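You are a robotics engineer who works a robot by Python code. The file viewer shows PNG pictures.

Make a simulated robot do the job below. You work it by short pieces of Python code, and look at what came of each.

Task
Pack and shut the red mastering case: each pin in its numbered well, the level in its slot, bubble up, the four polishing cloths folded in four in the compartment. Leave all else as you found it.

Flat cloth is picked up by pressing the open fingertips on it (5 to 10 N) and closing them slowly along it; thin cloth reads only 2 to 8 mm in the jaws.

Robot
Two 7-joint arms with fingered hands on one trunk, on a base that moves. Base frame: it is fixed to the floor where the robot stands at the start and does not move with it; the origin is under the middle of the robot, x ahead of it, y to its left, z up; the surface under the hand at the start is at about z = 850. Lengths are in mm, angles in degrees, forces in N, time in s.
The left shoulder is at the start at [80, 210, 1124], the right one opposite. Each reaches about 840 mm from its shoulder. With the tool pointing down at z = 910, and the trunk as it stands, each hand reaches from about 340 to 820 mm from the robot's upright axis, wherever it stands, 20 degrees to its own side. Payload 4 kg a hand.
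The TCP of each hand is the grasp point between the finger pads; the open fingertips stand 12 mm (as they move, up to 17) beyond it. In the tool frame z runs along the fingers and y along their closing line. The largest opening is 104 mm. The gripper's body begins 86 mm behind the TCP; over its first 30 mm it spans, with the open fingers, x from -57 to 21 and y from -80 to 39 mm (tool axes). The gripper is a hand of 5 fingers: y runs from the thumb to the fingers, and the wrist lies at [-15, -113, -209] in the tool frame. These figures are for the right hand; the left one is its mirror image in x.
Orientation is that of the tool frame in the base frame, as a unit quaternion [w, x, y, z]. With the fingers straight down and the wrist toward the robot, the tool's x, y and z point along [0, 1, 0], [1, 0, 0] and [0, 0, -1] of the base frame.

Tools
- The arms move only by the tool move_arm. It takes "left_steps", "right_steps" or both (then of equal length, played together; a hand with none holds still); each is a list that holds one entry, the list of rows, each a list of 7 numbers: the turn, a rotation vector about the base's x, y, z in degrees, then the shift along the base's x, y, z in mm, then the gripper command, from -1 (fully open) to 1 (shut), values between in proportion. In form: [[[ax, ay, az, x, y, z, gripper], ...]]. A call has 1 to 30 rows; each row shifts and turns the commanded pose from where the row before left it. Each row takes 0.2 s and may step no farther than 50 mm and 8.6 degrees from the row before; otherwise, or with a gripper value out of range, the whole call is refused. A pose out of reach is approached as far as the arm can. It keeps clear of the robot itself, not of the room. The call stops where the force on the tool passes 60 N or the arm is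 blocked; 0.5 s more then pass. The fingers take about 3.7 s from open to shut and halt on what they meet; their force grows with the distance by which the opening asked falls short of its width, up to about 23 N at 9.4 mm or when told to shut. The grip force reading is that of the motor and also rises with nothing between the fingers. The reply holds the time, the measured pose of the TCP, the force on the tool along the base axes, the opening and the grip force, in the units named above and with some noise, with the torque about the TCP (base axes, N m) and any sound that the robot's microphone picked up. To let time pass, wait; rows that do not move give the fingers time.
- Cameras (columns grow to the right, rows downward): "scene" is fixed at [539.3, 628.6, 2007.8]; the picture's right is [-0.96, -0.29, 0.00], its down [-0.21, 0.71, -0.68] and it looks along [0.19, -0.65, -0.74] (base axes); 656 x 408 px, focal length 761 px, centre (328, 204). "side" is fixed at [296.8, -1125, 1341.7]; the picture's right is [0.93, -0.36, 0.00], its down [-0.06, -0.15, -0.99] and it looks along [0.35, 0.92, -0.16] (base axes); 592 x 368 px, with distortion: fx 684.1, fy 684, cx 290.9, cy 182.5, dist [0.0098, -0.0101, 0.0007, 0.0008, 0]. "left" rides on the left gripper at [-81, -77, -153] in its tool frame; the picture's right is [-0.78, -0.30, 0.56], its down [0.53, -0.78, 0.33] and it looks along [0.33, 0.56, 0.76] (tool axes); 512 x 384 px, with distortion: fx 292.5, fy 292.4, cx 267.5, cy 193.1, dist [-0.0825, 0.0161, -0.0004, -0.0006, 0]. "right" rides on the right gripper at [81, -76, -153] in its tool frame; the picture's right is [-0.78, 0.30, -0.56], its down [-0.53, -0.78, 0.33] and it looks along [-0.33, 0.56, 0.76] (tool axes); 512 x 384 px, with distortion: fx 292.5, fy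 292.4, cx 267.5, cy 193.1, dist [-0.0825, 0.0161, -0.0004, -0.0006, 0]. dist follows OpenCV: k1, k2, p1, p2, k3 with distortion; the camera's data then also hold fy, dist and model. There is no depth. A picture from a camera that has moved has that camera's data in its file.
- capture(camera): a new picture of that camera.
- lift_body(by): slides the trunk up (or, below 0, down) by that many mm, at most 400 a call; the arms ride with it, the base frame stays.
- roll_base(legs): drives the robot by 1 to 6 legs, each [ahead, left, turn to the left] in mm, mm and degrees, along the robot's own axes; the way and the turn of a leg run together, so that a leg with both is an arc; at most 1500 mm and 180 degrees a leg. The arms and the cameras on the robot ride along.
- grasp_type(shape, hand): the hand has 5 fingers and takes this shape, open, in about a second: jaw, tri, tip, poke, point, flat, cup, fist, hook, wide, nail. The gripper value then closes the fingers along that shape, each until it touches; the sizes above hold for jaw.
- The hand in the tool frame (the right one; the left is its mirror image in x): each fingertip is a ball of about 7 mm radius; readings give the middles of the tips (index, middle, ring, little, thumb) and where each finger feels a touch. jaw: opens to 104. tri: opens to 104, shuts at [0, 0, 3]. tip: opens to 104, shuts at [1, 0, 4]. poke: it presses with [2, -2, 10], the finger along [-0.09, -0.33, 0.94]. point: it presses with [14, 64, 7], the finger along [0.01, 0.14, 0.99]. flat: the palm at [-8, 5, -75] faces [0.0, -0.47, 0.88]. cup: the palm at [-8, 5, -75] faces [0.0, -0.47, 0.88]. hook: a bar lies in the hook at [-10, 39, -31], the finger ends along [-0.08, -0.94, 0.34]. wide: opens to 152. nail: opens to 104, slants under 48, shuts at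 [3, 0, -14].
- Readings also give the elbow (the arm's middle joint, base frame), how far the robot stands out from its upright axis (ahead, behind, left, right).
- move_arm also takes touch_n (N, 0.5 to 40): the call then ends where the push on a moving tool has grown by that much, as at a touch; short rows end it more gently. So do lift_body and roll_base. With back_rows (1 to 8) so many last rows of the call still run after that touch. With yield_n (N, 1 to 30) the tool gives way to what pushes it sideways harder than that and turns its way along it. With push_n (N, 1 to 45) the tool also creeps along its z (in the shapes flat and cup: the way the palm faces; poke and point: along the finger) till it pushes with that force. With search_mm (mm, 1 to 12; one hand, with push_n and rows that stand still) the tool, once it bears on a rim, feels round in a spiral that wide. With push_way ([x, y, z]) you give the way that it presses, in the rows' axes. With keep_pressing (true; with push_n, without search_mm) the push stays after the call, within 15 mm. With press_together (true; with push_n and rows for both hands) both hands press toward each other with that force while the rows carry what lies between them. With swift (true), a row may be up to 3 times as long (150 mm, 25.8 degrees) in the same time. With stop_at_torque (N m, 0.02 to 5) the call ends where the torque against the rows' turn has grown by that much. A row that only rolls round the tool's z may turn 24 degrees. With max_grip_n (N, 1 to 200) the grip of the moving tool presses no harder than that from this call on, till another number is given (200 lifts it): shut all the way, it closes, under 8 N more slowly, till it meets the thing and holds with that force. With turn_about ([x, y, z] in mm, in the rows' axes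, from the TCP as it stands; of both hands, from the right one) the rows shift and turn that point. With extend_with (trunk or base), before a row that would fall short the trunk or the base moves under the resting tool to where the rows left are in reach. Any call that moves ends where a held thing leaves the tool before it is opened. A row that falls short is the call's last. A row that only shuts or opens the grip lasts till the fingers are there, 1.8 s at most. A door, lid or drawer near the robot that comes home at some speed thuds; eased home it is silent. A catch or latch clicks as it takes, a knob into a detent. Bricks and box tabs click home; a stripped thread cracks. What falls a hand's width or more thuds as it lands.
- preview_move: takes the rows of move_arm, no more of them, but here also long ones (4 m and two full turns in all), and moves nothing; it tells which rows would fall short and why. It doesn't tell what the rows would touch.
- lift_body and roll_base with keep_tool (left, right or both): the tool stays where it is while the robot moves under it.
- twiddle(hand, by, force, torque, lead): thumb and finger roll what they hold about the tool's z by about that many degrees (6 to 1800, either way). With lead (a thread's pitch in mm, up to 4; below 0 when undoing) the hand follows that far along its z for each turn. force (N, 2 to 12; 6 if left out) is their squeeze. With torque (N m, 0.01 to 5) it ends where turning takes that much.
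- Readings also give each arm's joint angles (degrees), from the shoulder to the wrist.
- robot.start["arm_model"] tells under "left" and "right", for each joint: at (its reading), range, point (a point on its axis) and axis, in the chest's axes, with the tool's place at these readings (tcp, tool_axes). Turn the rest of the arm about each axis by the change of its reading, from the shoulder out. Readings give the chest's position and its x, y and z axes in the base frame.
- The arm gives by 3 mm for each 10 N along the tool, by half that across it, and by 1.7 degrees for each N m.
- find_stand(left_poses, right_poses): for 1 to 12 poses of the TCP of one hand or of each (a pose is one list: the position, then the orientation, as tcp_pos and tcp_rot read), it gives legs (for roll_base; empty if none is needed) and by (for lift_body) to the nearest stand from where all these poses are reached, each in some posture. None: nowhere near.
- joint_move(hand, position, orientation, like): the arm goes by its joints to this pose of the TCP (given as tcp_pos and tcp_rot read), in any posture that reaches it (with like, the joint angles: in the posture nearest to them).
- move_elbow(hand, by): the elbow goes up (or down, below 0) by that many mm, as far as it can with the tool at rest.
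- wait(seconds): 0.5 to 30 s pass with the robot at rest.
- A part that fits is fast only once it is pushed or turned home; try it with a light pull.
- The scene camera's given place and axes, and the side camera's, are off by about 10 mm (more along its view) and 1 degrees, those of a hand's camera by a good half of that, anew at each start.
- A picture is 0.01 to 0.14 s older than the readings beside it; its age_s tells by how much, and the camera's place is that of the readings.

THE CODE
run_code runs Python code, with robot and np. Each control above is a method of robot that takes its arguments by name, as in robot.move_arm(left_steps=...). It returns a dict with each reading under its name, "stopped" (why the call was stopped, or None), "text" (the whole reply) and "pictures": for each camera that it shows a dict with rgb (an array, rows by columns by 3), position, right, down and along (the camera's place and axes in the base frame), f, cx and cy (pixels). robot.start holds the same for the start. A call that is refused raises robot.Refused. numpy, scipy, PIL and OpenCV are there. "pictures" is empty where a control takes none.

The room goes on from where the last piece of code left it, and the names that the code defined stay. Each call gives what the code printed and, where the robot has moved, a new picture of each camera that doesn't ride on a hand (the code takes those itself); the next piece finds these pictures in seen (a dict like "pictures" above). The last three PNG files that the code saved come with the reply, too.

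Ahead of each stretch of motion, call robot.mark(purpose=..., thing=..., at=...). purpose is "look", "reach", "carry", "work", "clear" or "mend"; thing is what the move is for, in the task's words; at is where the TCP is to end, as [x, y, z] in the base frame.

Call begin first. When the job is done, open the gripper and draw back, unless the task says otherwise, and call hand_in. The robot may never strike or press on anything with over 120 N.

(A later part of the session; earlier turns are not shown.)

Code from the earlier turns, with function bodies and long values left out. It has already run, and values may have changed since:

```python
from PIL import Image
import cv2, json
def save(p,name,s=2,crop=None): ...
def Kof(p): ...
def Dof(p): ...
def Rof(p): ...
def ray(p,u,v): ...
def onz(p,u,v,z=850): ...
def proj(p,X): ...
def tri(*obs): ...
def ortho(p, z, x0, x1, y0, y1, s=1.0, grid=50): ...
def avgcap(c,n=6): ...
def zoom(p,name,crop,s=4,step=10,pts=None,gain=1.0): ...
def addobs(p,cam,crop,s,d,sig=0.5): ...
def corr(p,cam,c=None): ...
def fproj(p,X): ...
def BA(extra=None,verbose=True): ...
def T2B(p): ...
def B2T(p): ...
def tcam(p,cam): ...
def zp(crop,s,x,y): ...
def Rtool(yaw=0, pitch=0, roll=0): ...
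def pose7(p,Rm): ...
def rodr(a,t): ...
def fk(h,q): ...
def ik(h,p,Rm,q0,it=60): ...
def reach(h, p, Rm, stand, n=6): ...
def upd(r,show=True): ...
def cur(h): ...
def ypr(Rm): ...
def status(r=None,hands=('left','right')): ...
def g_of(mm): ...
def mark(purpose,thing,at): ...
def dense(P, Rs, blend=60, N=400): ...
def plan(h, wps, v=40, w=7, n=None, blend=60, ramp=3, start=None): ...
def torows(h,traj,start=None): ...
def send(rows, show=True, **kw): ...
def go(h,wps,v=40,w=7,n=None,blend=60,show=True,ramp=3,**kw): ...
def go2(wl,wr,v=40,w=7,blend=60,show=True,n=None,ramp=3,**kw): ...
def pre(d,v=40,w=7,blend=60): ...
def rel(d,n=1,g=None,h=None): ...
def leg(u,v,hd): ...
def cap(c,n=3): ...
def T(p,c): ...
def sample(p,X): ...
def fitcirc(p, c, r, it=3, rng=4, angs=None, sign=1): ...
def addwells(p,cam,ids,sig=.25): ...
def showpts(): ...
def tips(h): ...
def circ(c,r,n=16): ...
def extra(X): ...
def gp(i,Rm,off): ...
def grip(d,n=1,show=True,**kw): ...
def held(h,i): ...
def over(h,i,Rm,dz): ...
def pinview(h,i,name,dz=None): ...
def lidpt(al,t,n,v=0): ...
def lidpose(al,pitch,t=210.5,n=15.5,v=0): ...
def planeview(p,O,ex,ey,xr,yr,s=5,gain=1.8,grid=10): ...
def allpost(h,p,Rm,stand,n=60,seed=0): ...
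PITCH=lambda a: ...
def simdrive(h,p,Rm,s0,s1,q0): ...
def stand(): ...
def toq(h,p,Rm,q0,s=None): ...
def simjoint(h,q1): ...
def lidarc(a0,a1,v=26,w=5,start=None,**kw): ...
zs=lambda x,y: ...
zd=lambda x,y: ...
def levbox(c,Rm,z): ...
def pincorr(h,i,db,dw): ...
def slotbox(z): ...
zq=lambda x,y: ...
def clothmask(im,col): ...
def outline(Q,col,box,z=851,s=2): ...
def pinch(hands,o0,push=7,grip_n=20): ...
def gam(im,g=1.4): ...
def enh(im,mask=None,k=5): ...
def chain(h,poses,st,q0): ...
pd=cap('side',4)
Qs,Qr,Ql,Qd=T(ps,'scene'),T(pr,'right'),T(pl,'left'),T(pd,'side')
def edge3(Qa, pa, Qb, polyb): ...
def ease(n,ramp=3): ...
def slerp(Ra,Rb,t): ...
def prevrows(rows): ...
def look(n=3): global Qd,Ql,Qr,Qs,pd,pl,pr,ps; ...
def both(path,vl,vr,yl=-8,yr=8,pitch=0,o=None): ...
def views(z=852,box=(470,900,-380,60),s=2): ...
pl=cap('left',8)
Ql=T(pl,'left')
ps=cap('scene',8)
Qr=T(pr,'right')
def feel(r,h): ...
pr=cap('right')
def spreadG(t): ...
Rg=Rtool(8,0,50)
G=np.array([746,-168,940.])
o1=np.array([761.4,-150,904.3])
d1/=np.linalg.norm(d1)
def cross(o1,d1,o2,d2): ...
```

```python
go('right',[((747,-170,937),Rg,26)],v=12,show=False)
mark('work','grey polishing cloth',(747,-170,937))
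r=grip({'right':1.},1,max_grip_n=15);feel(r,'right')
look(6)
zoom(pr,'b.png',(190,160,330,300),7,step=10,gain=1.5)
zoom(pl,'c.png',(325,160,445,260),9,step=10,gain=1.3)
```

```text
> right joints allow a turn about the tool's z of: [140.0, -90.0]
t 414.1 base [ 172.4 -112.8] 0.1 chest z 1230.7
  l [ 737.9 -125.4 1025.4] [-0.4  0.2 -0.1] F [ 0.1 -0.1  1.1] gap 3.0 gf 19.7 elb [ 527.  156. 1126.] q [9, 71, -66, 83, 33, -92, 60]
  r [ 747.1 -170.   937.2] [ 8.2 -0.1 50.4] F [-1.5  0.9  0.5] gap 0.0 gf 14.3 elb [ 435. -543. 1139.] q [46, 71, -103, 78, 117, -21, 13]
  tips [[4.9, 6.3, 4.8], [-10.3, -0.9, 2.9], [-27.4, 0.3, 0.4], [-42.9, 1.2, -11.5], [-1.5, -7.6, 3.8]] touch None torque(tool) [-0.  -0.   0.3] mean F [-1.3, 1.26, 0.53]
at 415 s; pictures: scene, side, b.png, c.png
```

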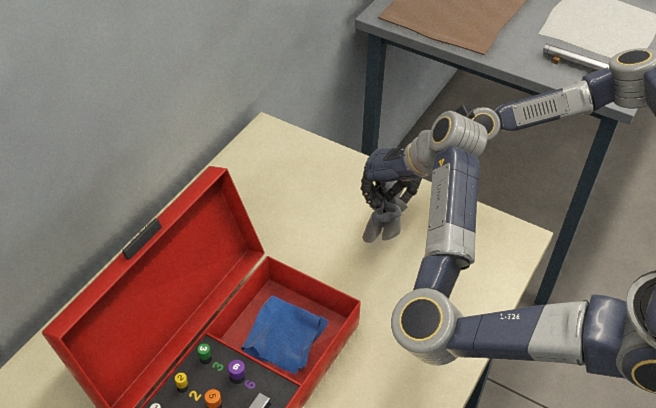

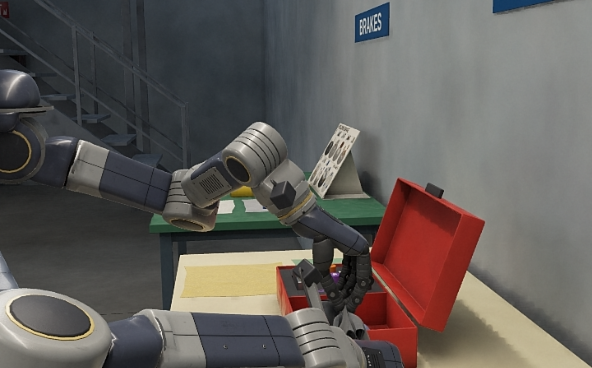

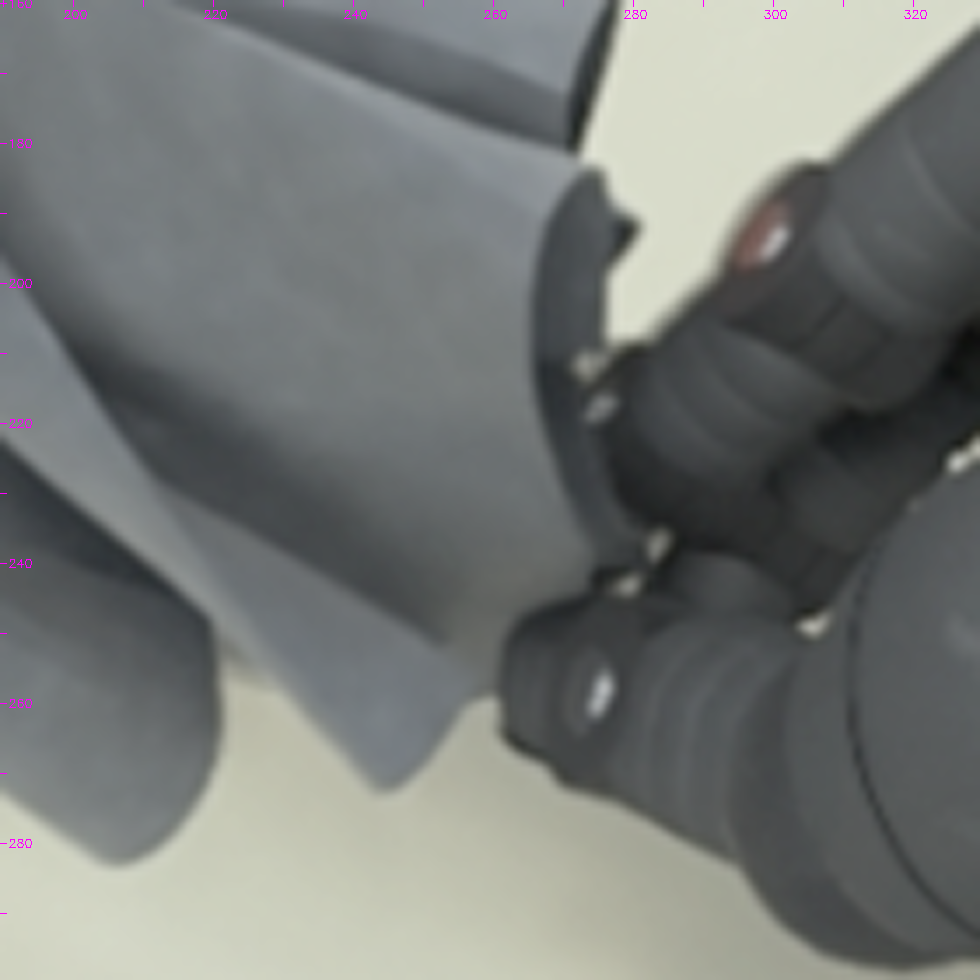

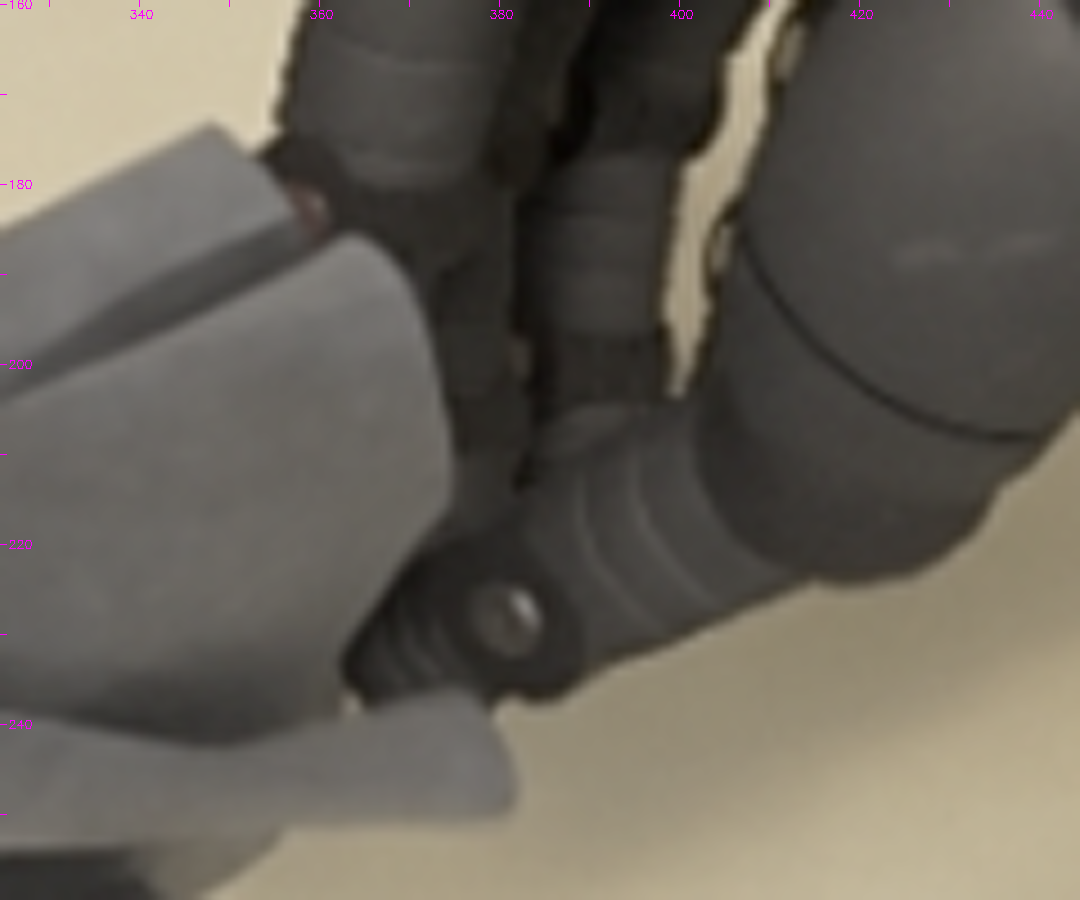

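```python
mark('carry','grey polishing cloth',(750,-197,950))
r=send({'right':rel((3,-27,13),4,h='right')});feel(r,'right')
look(6)
zoom(pr,'b.png',(150,140,330,300),6,step=10,gain=1.5)
zoom(pl,'c.png',(325,160,445,260),9,step=10,gain=1.3)
```

```text
> right joints allow a turn about the tool's z of: [140.0, -80.0]
t 416.0 base [ 172.4 -112.8] 0.1 chest z 1231.7
  l [ 737.9 -125.7 1025.2] [-0.4  0.2 -0.1] F [ 0.7 -0.1  1. ] gap 3.0 gf 20.0 elb [ 527.  156. 1127.] q [9, 71, -66, 83, 33, -92, 60]
  r [ 750.1 -197.   949.8] [ 8.2 -0.1 50.3] F [0.1 2.  1.3] gap 0.0 gf 15.9 elb [ 422. -554. 1142.] q [49, 72, -101, 78, 120, -26, 9]
  tips [[5.7, 7.2, 5.5], [-10.3, -0.9, 2.9], [-27.4, 0.3, 0.4], [-42.9, 1.2, -11.5], [-1.0, -6.1, 2.8]] touch None torque(tool) [ 0.2 -0.4  0.4] mean F None
at 417 s; pictures: scene, side, b.png, c.png
```

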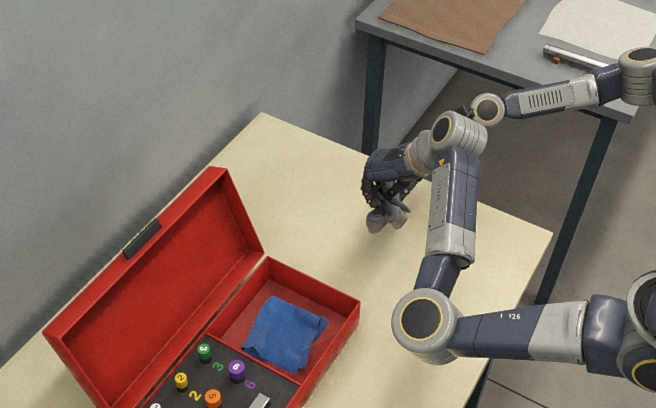

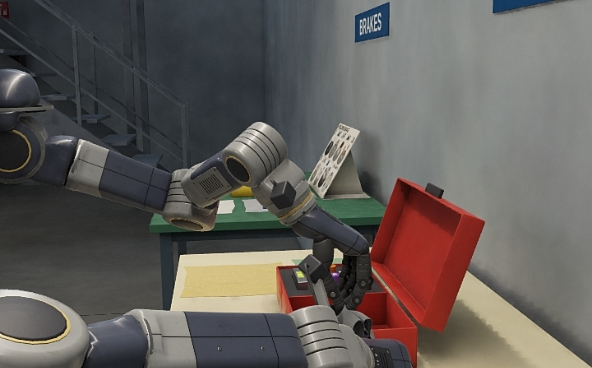

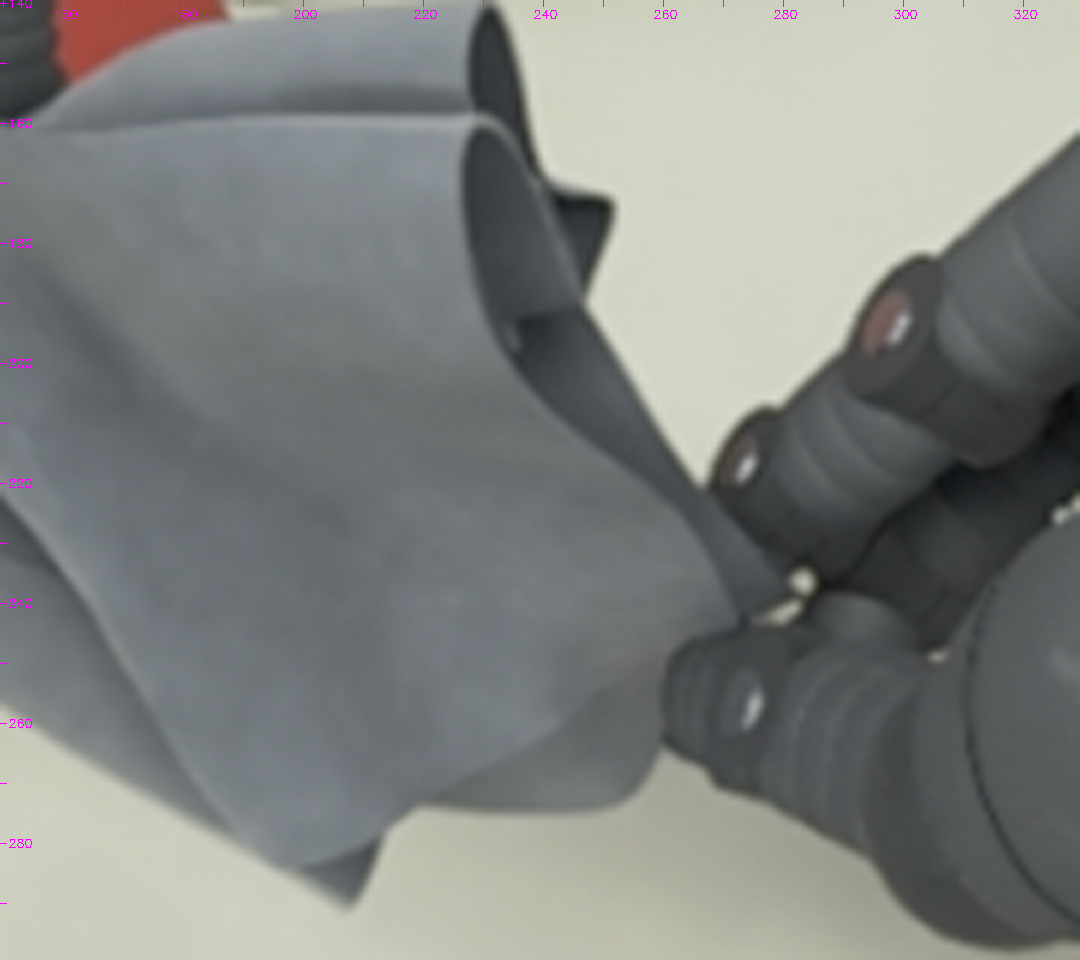

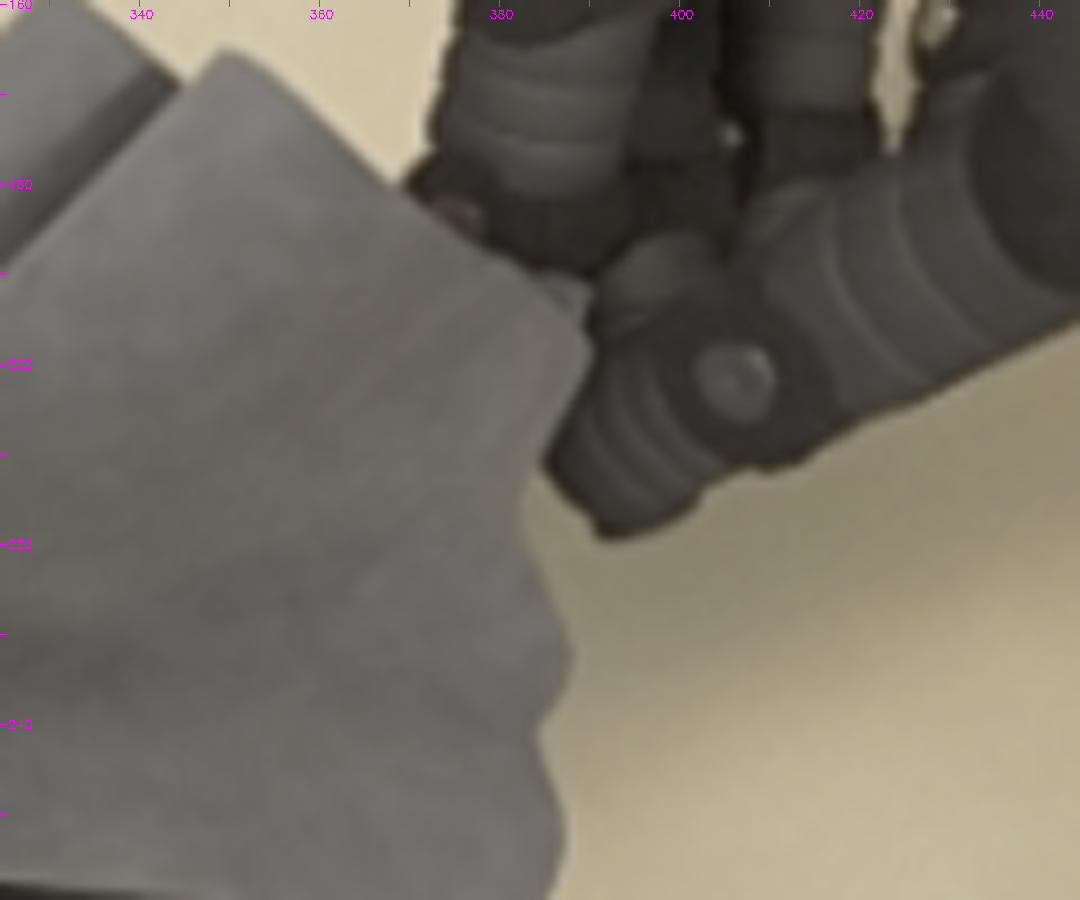

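```python
r=send({'right':[[0]*6+[1.]]+rel((1,-5,-5),4,h='right')},max_grip_n=1.5);feel(r,'right')
look(6)
zoom(pr,'b.png',(150,140,330,300),6,step=10,gain=1.5)
zoom(pl,'c.png',(325,160,445,260),9,step=10,gain=1.3)
```

```text
> right joints allow a turn about the tool's z of: [140.0, -80.0]
t 421.5 base [ 172.4 -112.8] 0.1 chest z 1231.7
  l [ 737.8 -125.7 1025.3] [-0.4  0.2 -0.1] F [ 0.6 -0.4  0.9] gap 3.0 gf 20.5 elb [ 527.  156. 1127.] q [9, 71, -66, 83, 33, -92, 60]
  r [ 750.4 -201.9  945.2] [ 8.2 -0.1 50.3] F [0.2 1.1 1.3] gap 0.0 gf 1.7 elb [ 419. -554. 1136.] q [50, 71, -100, 77, 120, -26, 7]
  tips [[5.7, 5.4, 4.6], [-10.6, -0.8, 3.8], [-27.4, 0.3, 0.4], [-42.9, 1.2, -11.5], [-1.5, -8.2, 4.9]] touch None torque(tool) [ 0.3 -0.1  0.3] mean F None
at 422 s; pictures: scene, side, b.png, c.png
```

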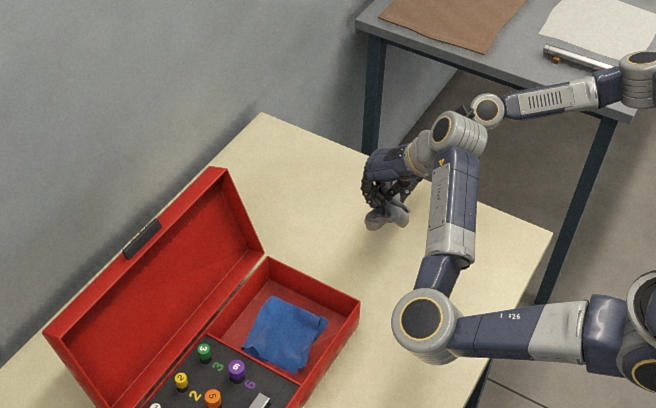

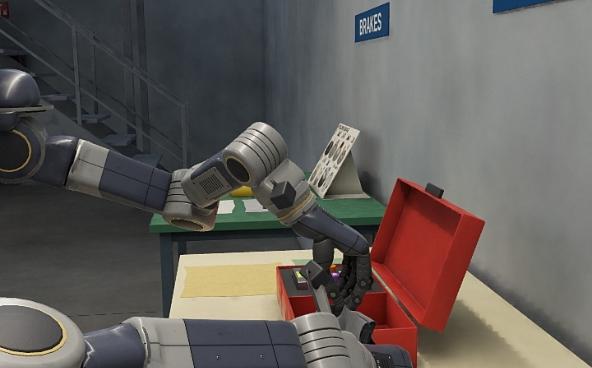

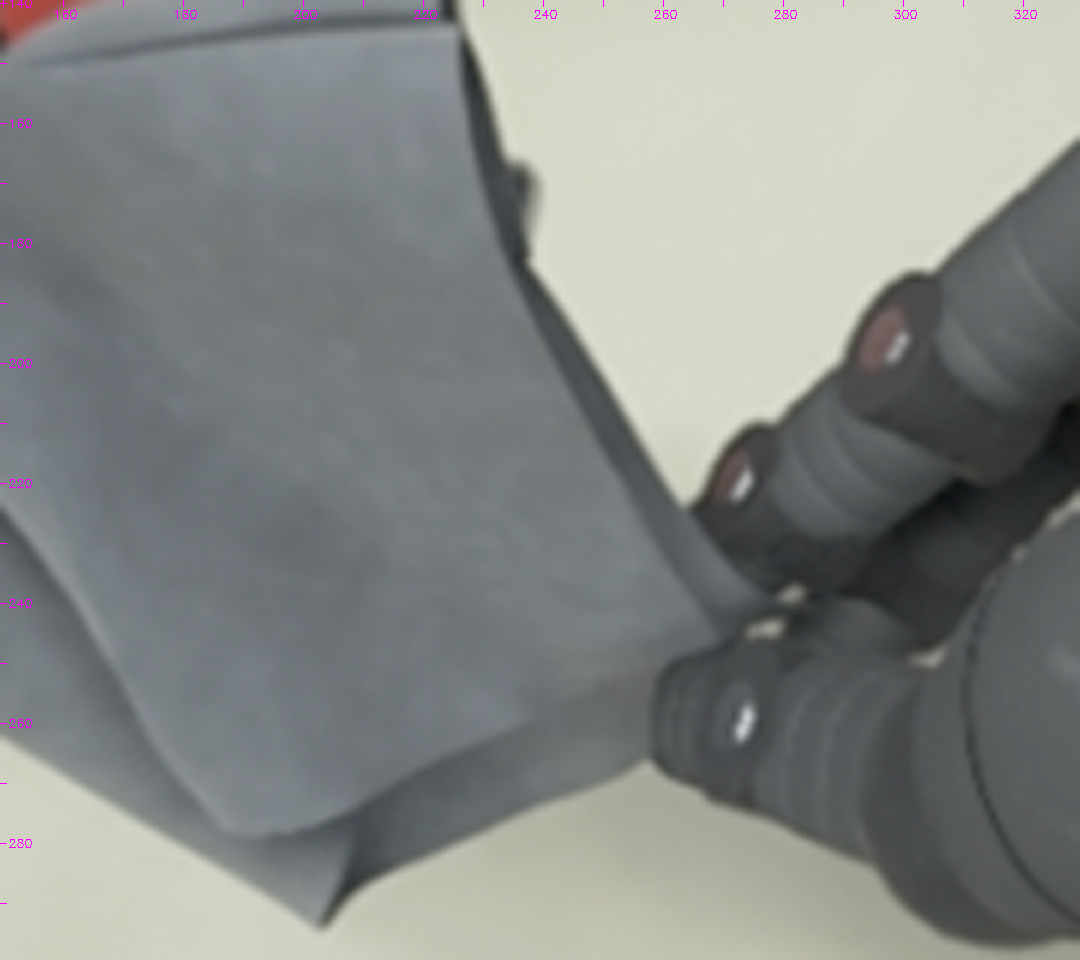

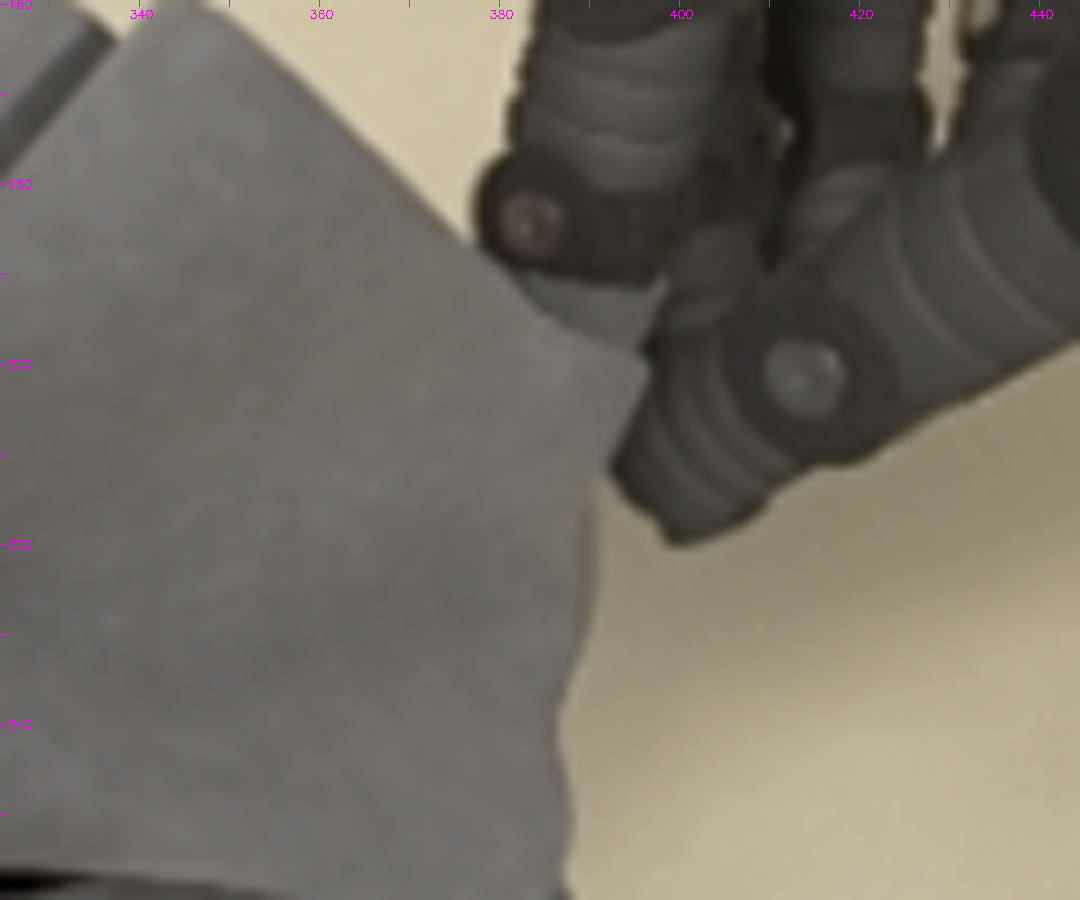

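```python
mark('clear','grey polishing cloth',(700,0,1000))
send({'left':rel((0,0,2),4,g=g_of(40),h='left')+rel((0,14,14),2,g=g_of(40),h='left')},show=False)
wl=[((715,-40,1040),Rtool(-5,0,-8),40),((690,10,990),Rtool(-10,0,-10),40)]
wr=[((752,-235,1010),Rtool(8,0,30),None),((752,-255,1105),Rtool(8,0,10),None)]
mark('carry','grey polishing cloth',(752,-255,1105))
go2(wl,wr,v=22,w=6,max_grip_n=15)
look();look()
zoom(ps,'a.png',(320,80,500,280),5,gain=1.2)
zoom(pr,'b.png',(40,150,340,384),3.5,step=20,gain=1.3)
zoom(pl,'c.png',(256,0,512,220),4,step=20,gain=1.3)
```

```text
> left joints allow a turn about the tool's z of: [190.0, -150.0]
  > right joints allow a turn about the tool's z of: [120.0, -110.0]
t 428.1 base [ 172.4 -112.8] 0.1 chest z 1231.4
  l [689.7  10.1 989.5] [-10.2  -0.  -10.1] F [1.7 0.3 1.1] gap 39.1 gf 0.1 elb [ 407.  277. 1049.] q [45, 54, -67, 105, 44, -81, 35]
  r [ 752.5 -254.1 1105.6] [7.9 0.2 9.9] F [ 0.3  1.4 -0.4] gap 0.0 gf 15.3 elb [ 466. -529. 1183.] q [40, 82, -65, 89, 66, -79, 39]
at 429 s; pictures: scene, side, a.png, b.png, c.png
```

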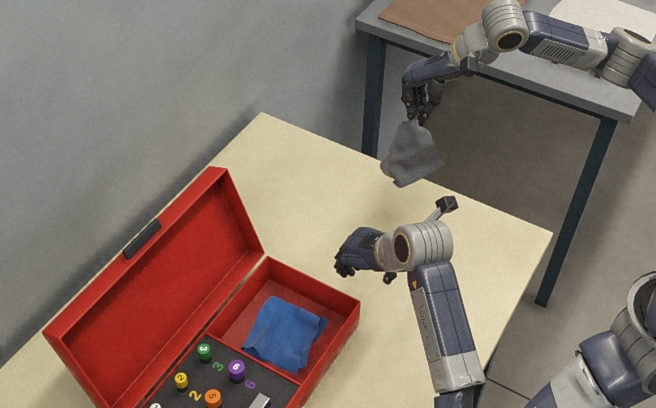

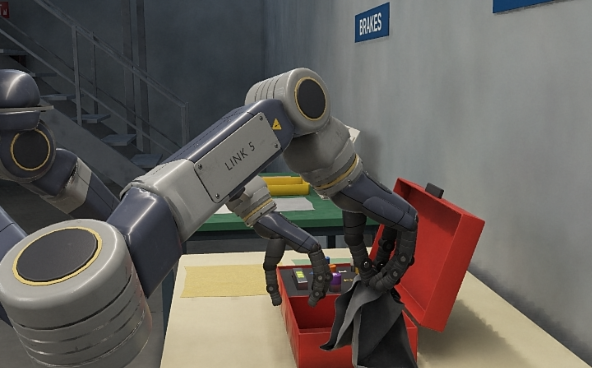

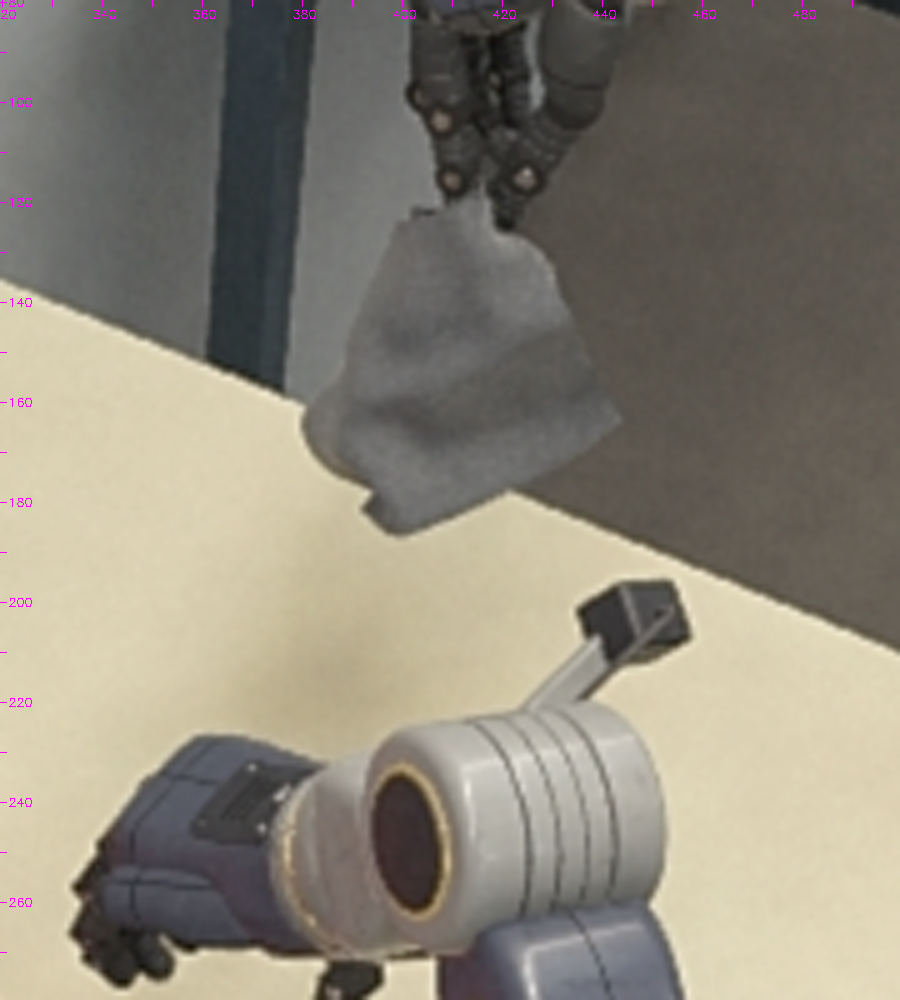

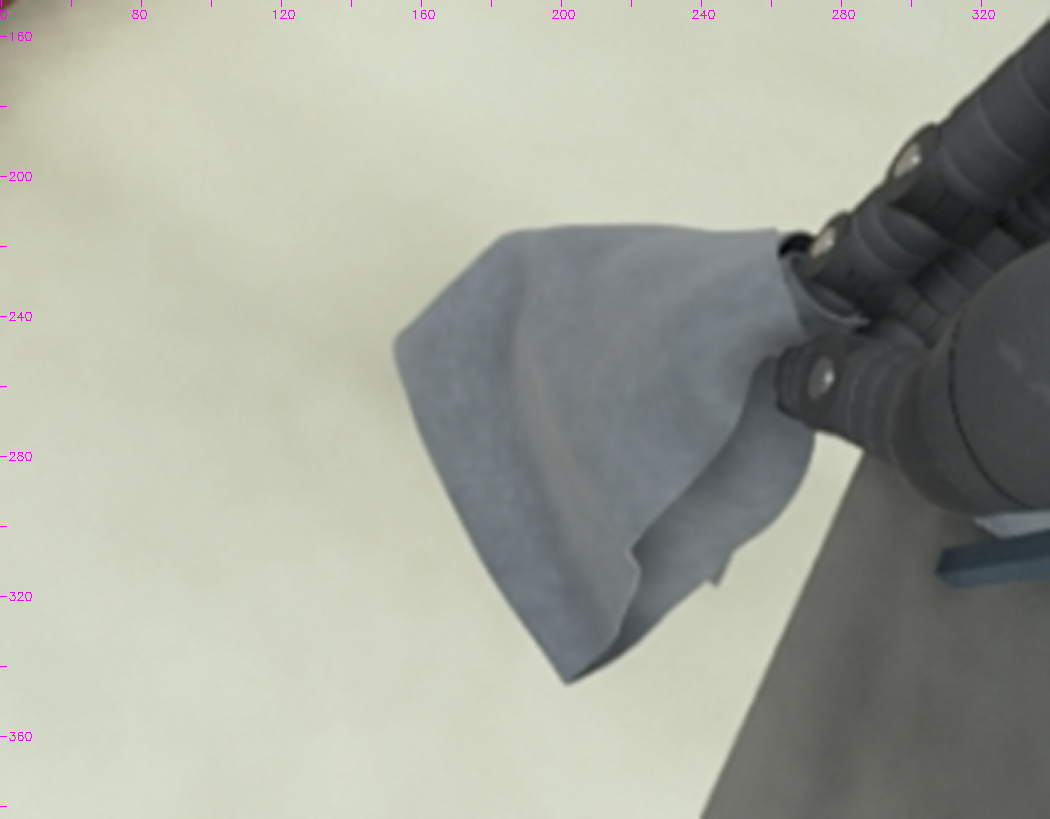

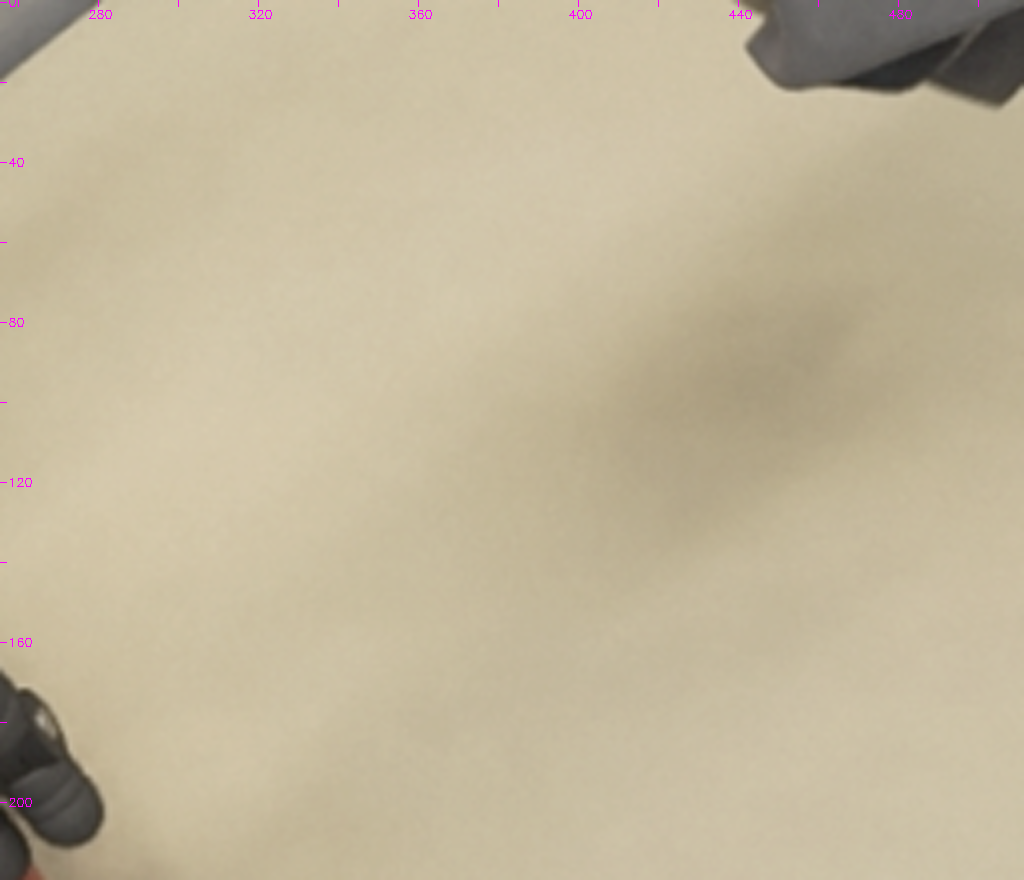

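```python
look(10)
zoom(pd,'a.png',(305,255,435,368),8,step=10,gain=1.7)
zoom(pr,'b.png',(220,195,310,285),10,step=10,gain=1.5)
zoom(ps,'c.png',(372,105,452,195),10,step=10,gain=1.3)
```

```text
at 430 s; pictures: a.png, b.png, c.png
```

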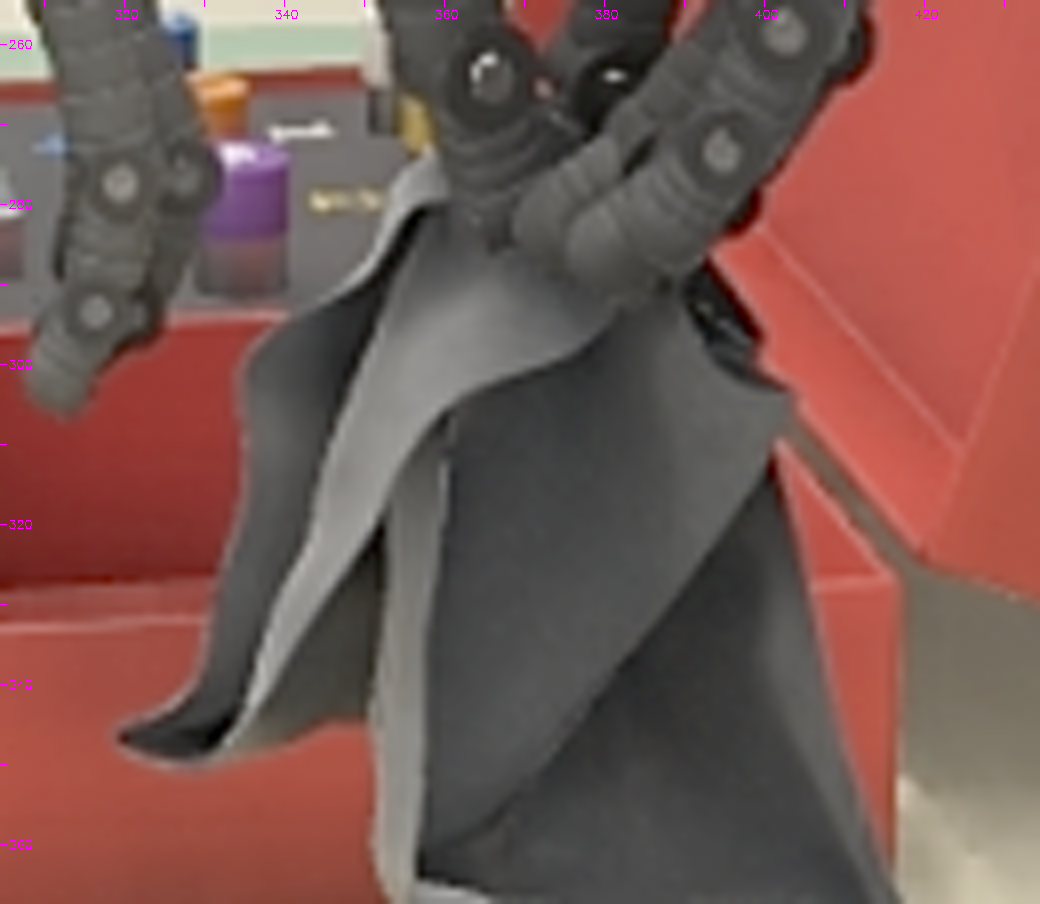

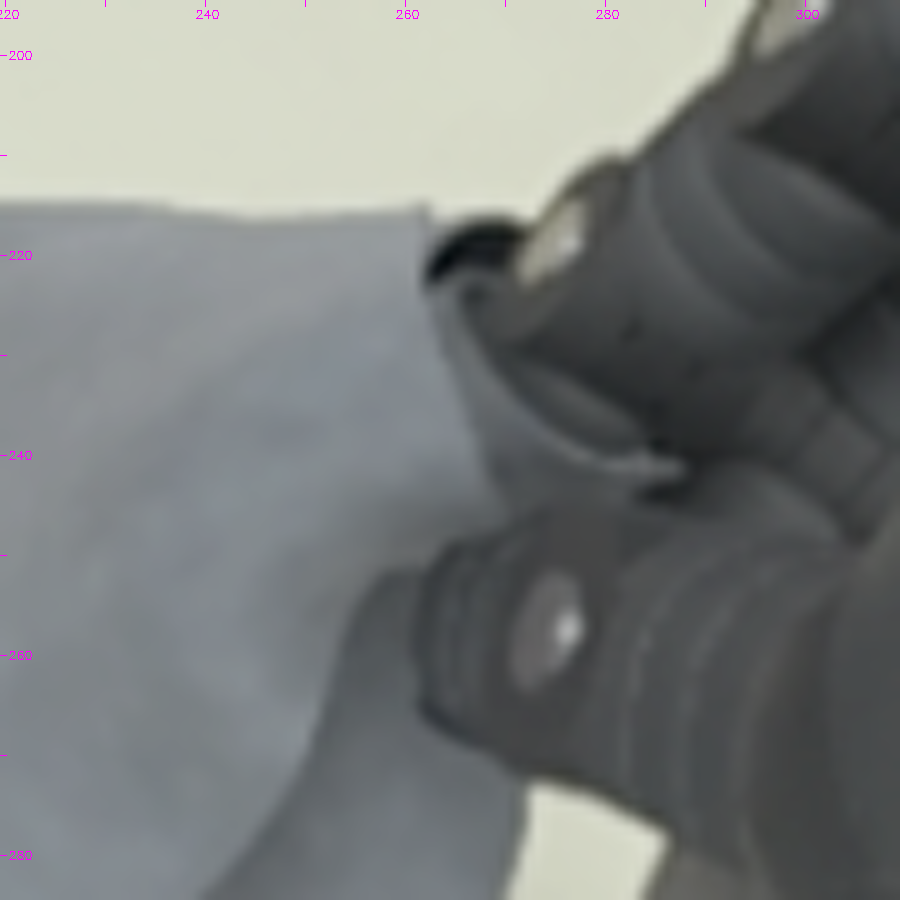

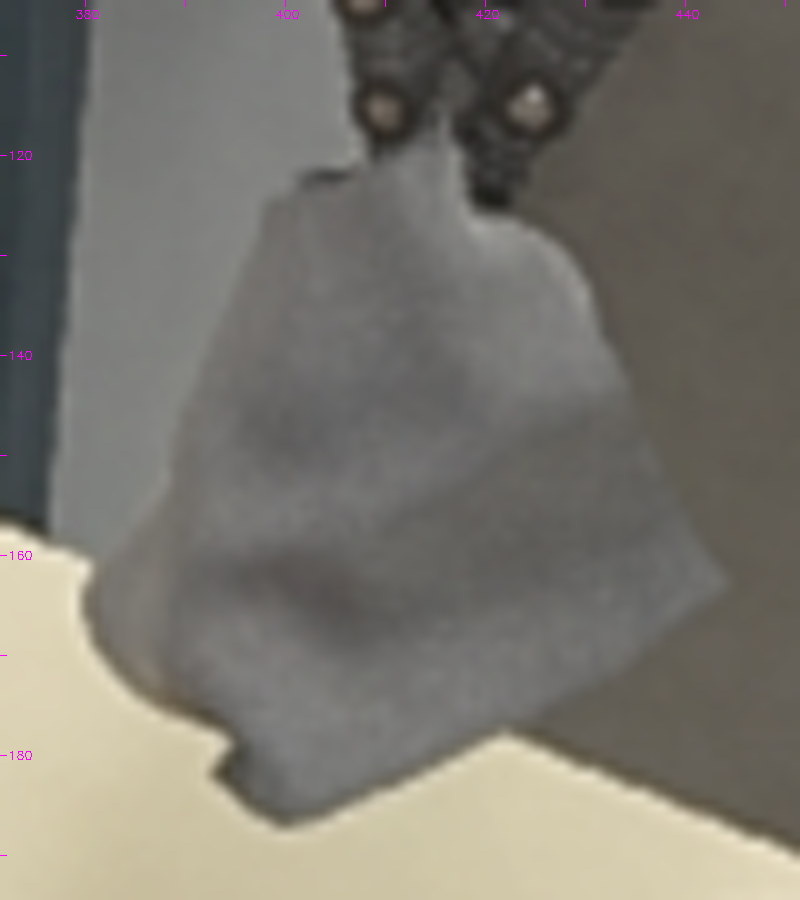

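```python
wr=[((800,-225,1035),Rtool(8,10,0),None),((785,-225,995),None,None),((625,-225,878),Rtool(8,0,0),None)]
pre({'right':wr},v=20,w=5)
mark('mend','grey polishing cloth',(625,-225,878))
go('right',wr,v=20,w=5,blend=30)
look(5)
views(858,(560,860,-340,-100),3.5)
zoom(pr,'c.png',(140,0,420,300),3.5,step=20,gain=1.3)
```

```text
20 rows: every row is in reach
right fingertips at the last pose, as now bent (base frame): [[553.0, -373.0, 873.0], [544.0, -387.0, 874.0], [544.0, -404.0, 878.0], [544.0, -419.0, 890.0], [540.0, -378.0, 875.0]]
  > right joints allow a turn about the tool's z of: [110.0, -220.0]
t 433.9 base [ 172.4 -112.8] 0.1 chest z 1231.5
  l [689.7  10.3 990. ] [-10.2  -0.  -10.1] F [0.9 0.5 0.9] gap 39.1 gf 0.0 elb [ 407.  277. 1049.] q [45, 54, -67, 105, 44, -81, 35]
  r [ 623.8 -225.2  878.4] [ 8.  -0.2 -0. ] F [2.1 0.  0.8] gap 0.0 gf 15.1 elb [ 395. -533. 1069.] q [51, 56, -103, 111, 22, -72, 61]
at 434 s; pictures: scene, side, a.png, b.png, c.png
```

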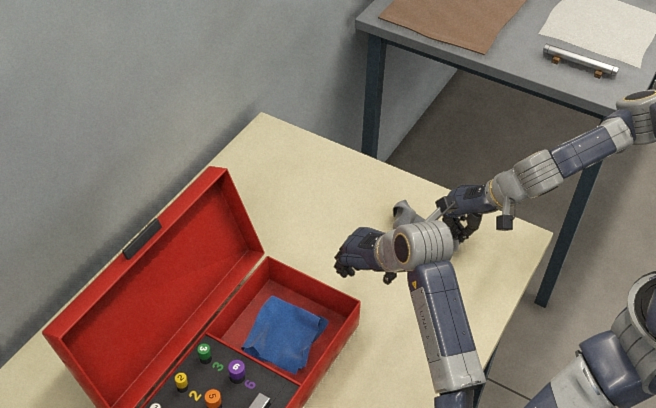

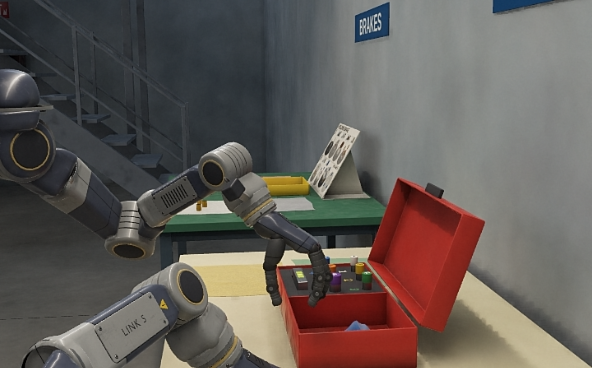

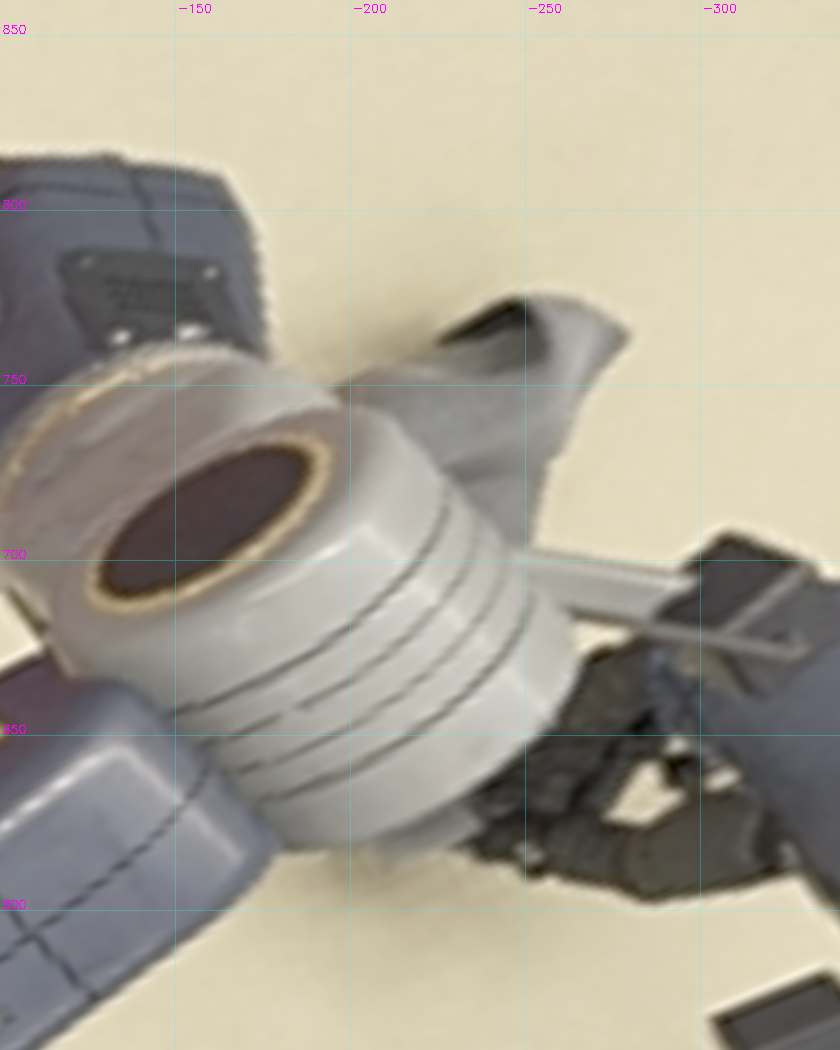

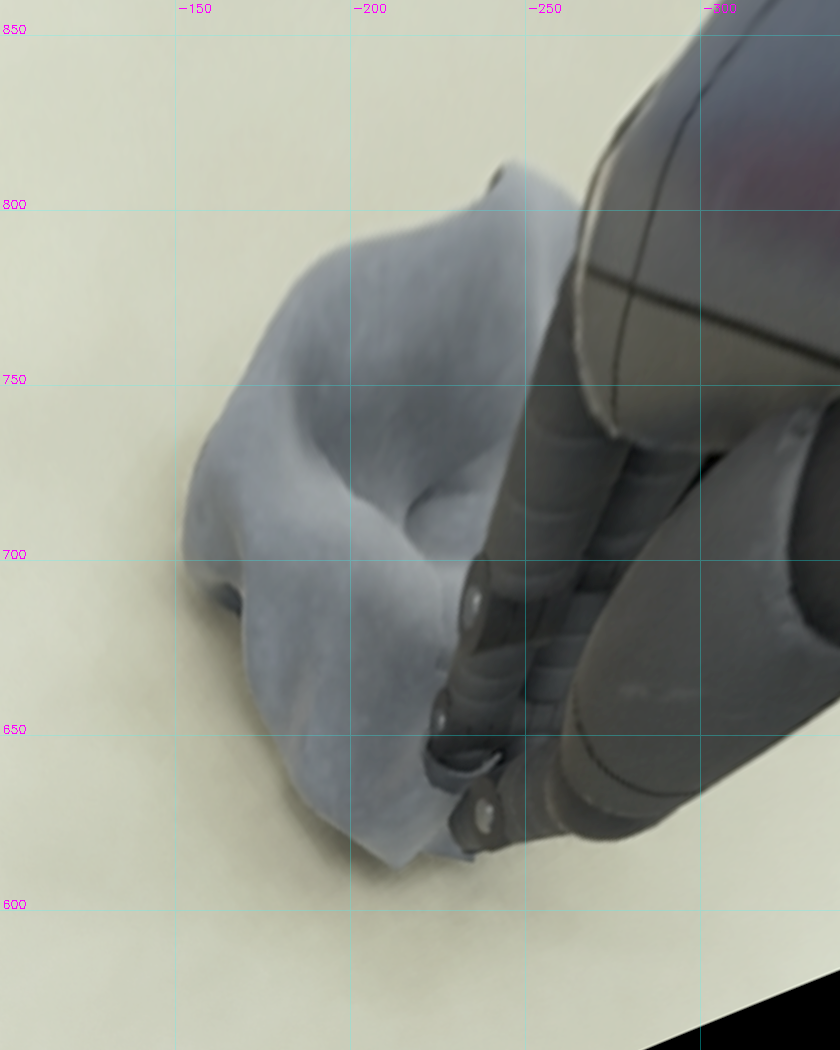

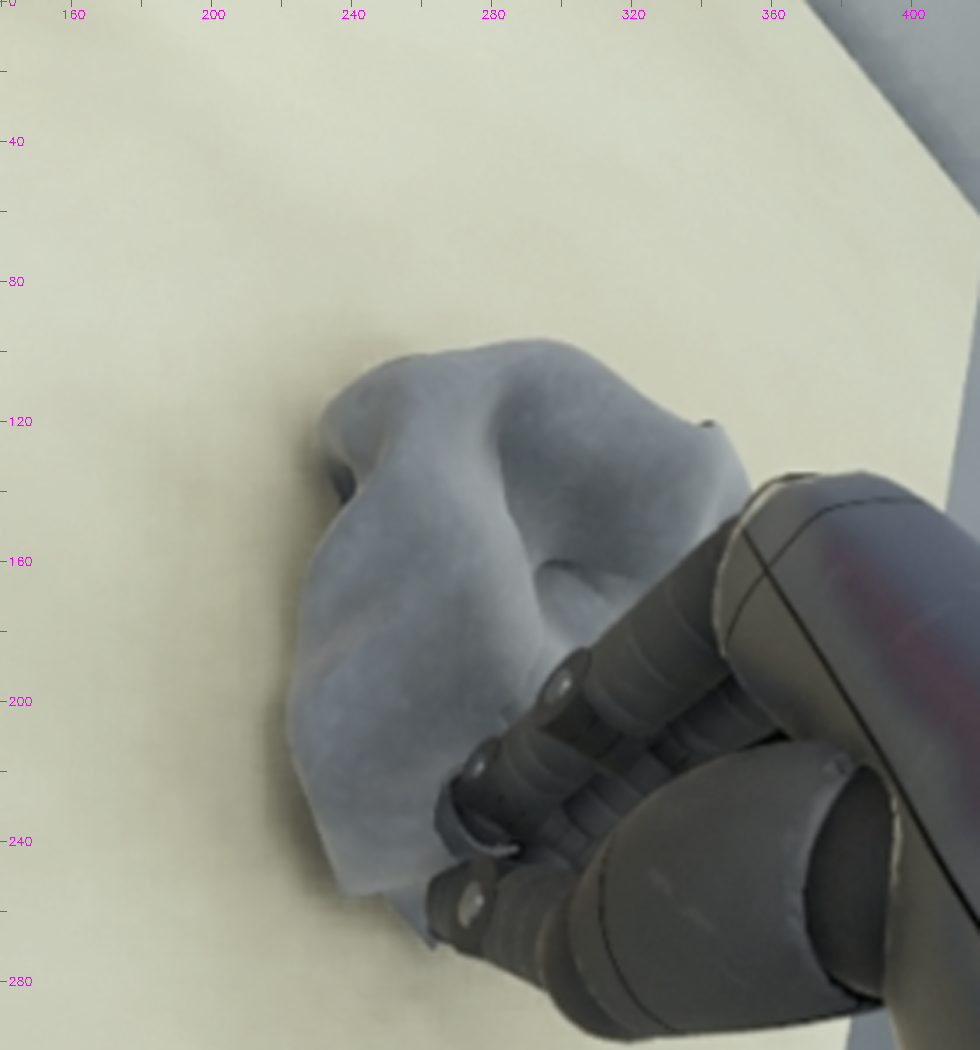

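```python
look(1) if False else None
status()
```

```text
t 433.9 base [ 172.4 -112.8] 0.1 chest z 1231.5
  l [689.7  10.3 990. ] [-10.2  -0.  -10.1] F [0.9 0.5 0.9] gap 39.1 gf 0.0 elb [ 407.  277. 1049.] q [45, 54, -67, 105, 44, -81, 35]
  r [ 623.8 -225.2  878.4] [ 8.  -0.2 -0. ] F [2.1 0.  0.8] gap 0.0 gf 15.1 elb [ 395. -533. 1069.] q [51, 56, -103, 111, 22, -72, 61]
at 434 s; pictures: none, as the robot has not moved
```

```python
look(3)
Image.fromarray(gam(pr['rgb'])).resize((1024,768),Image.BICUBIC).save('a.png')
Image.fromarray(gam(pl['rgb'])).resize((1024,768),Image.BICUBIC).save('b.png')
Image.fromarray(np.vstack([cv2.resize(ps['rgb'],(1184,736),interpolation=cv2.INTER_CUBIC),cv2.resize(pd['rgb'],(1184,736),interpolation=cv2.INTER_CUBIC)])).save('c.png')
```

```text
at 434 s; pictures: a.png, b.png, c.png
```

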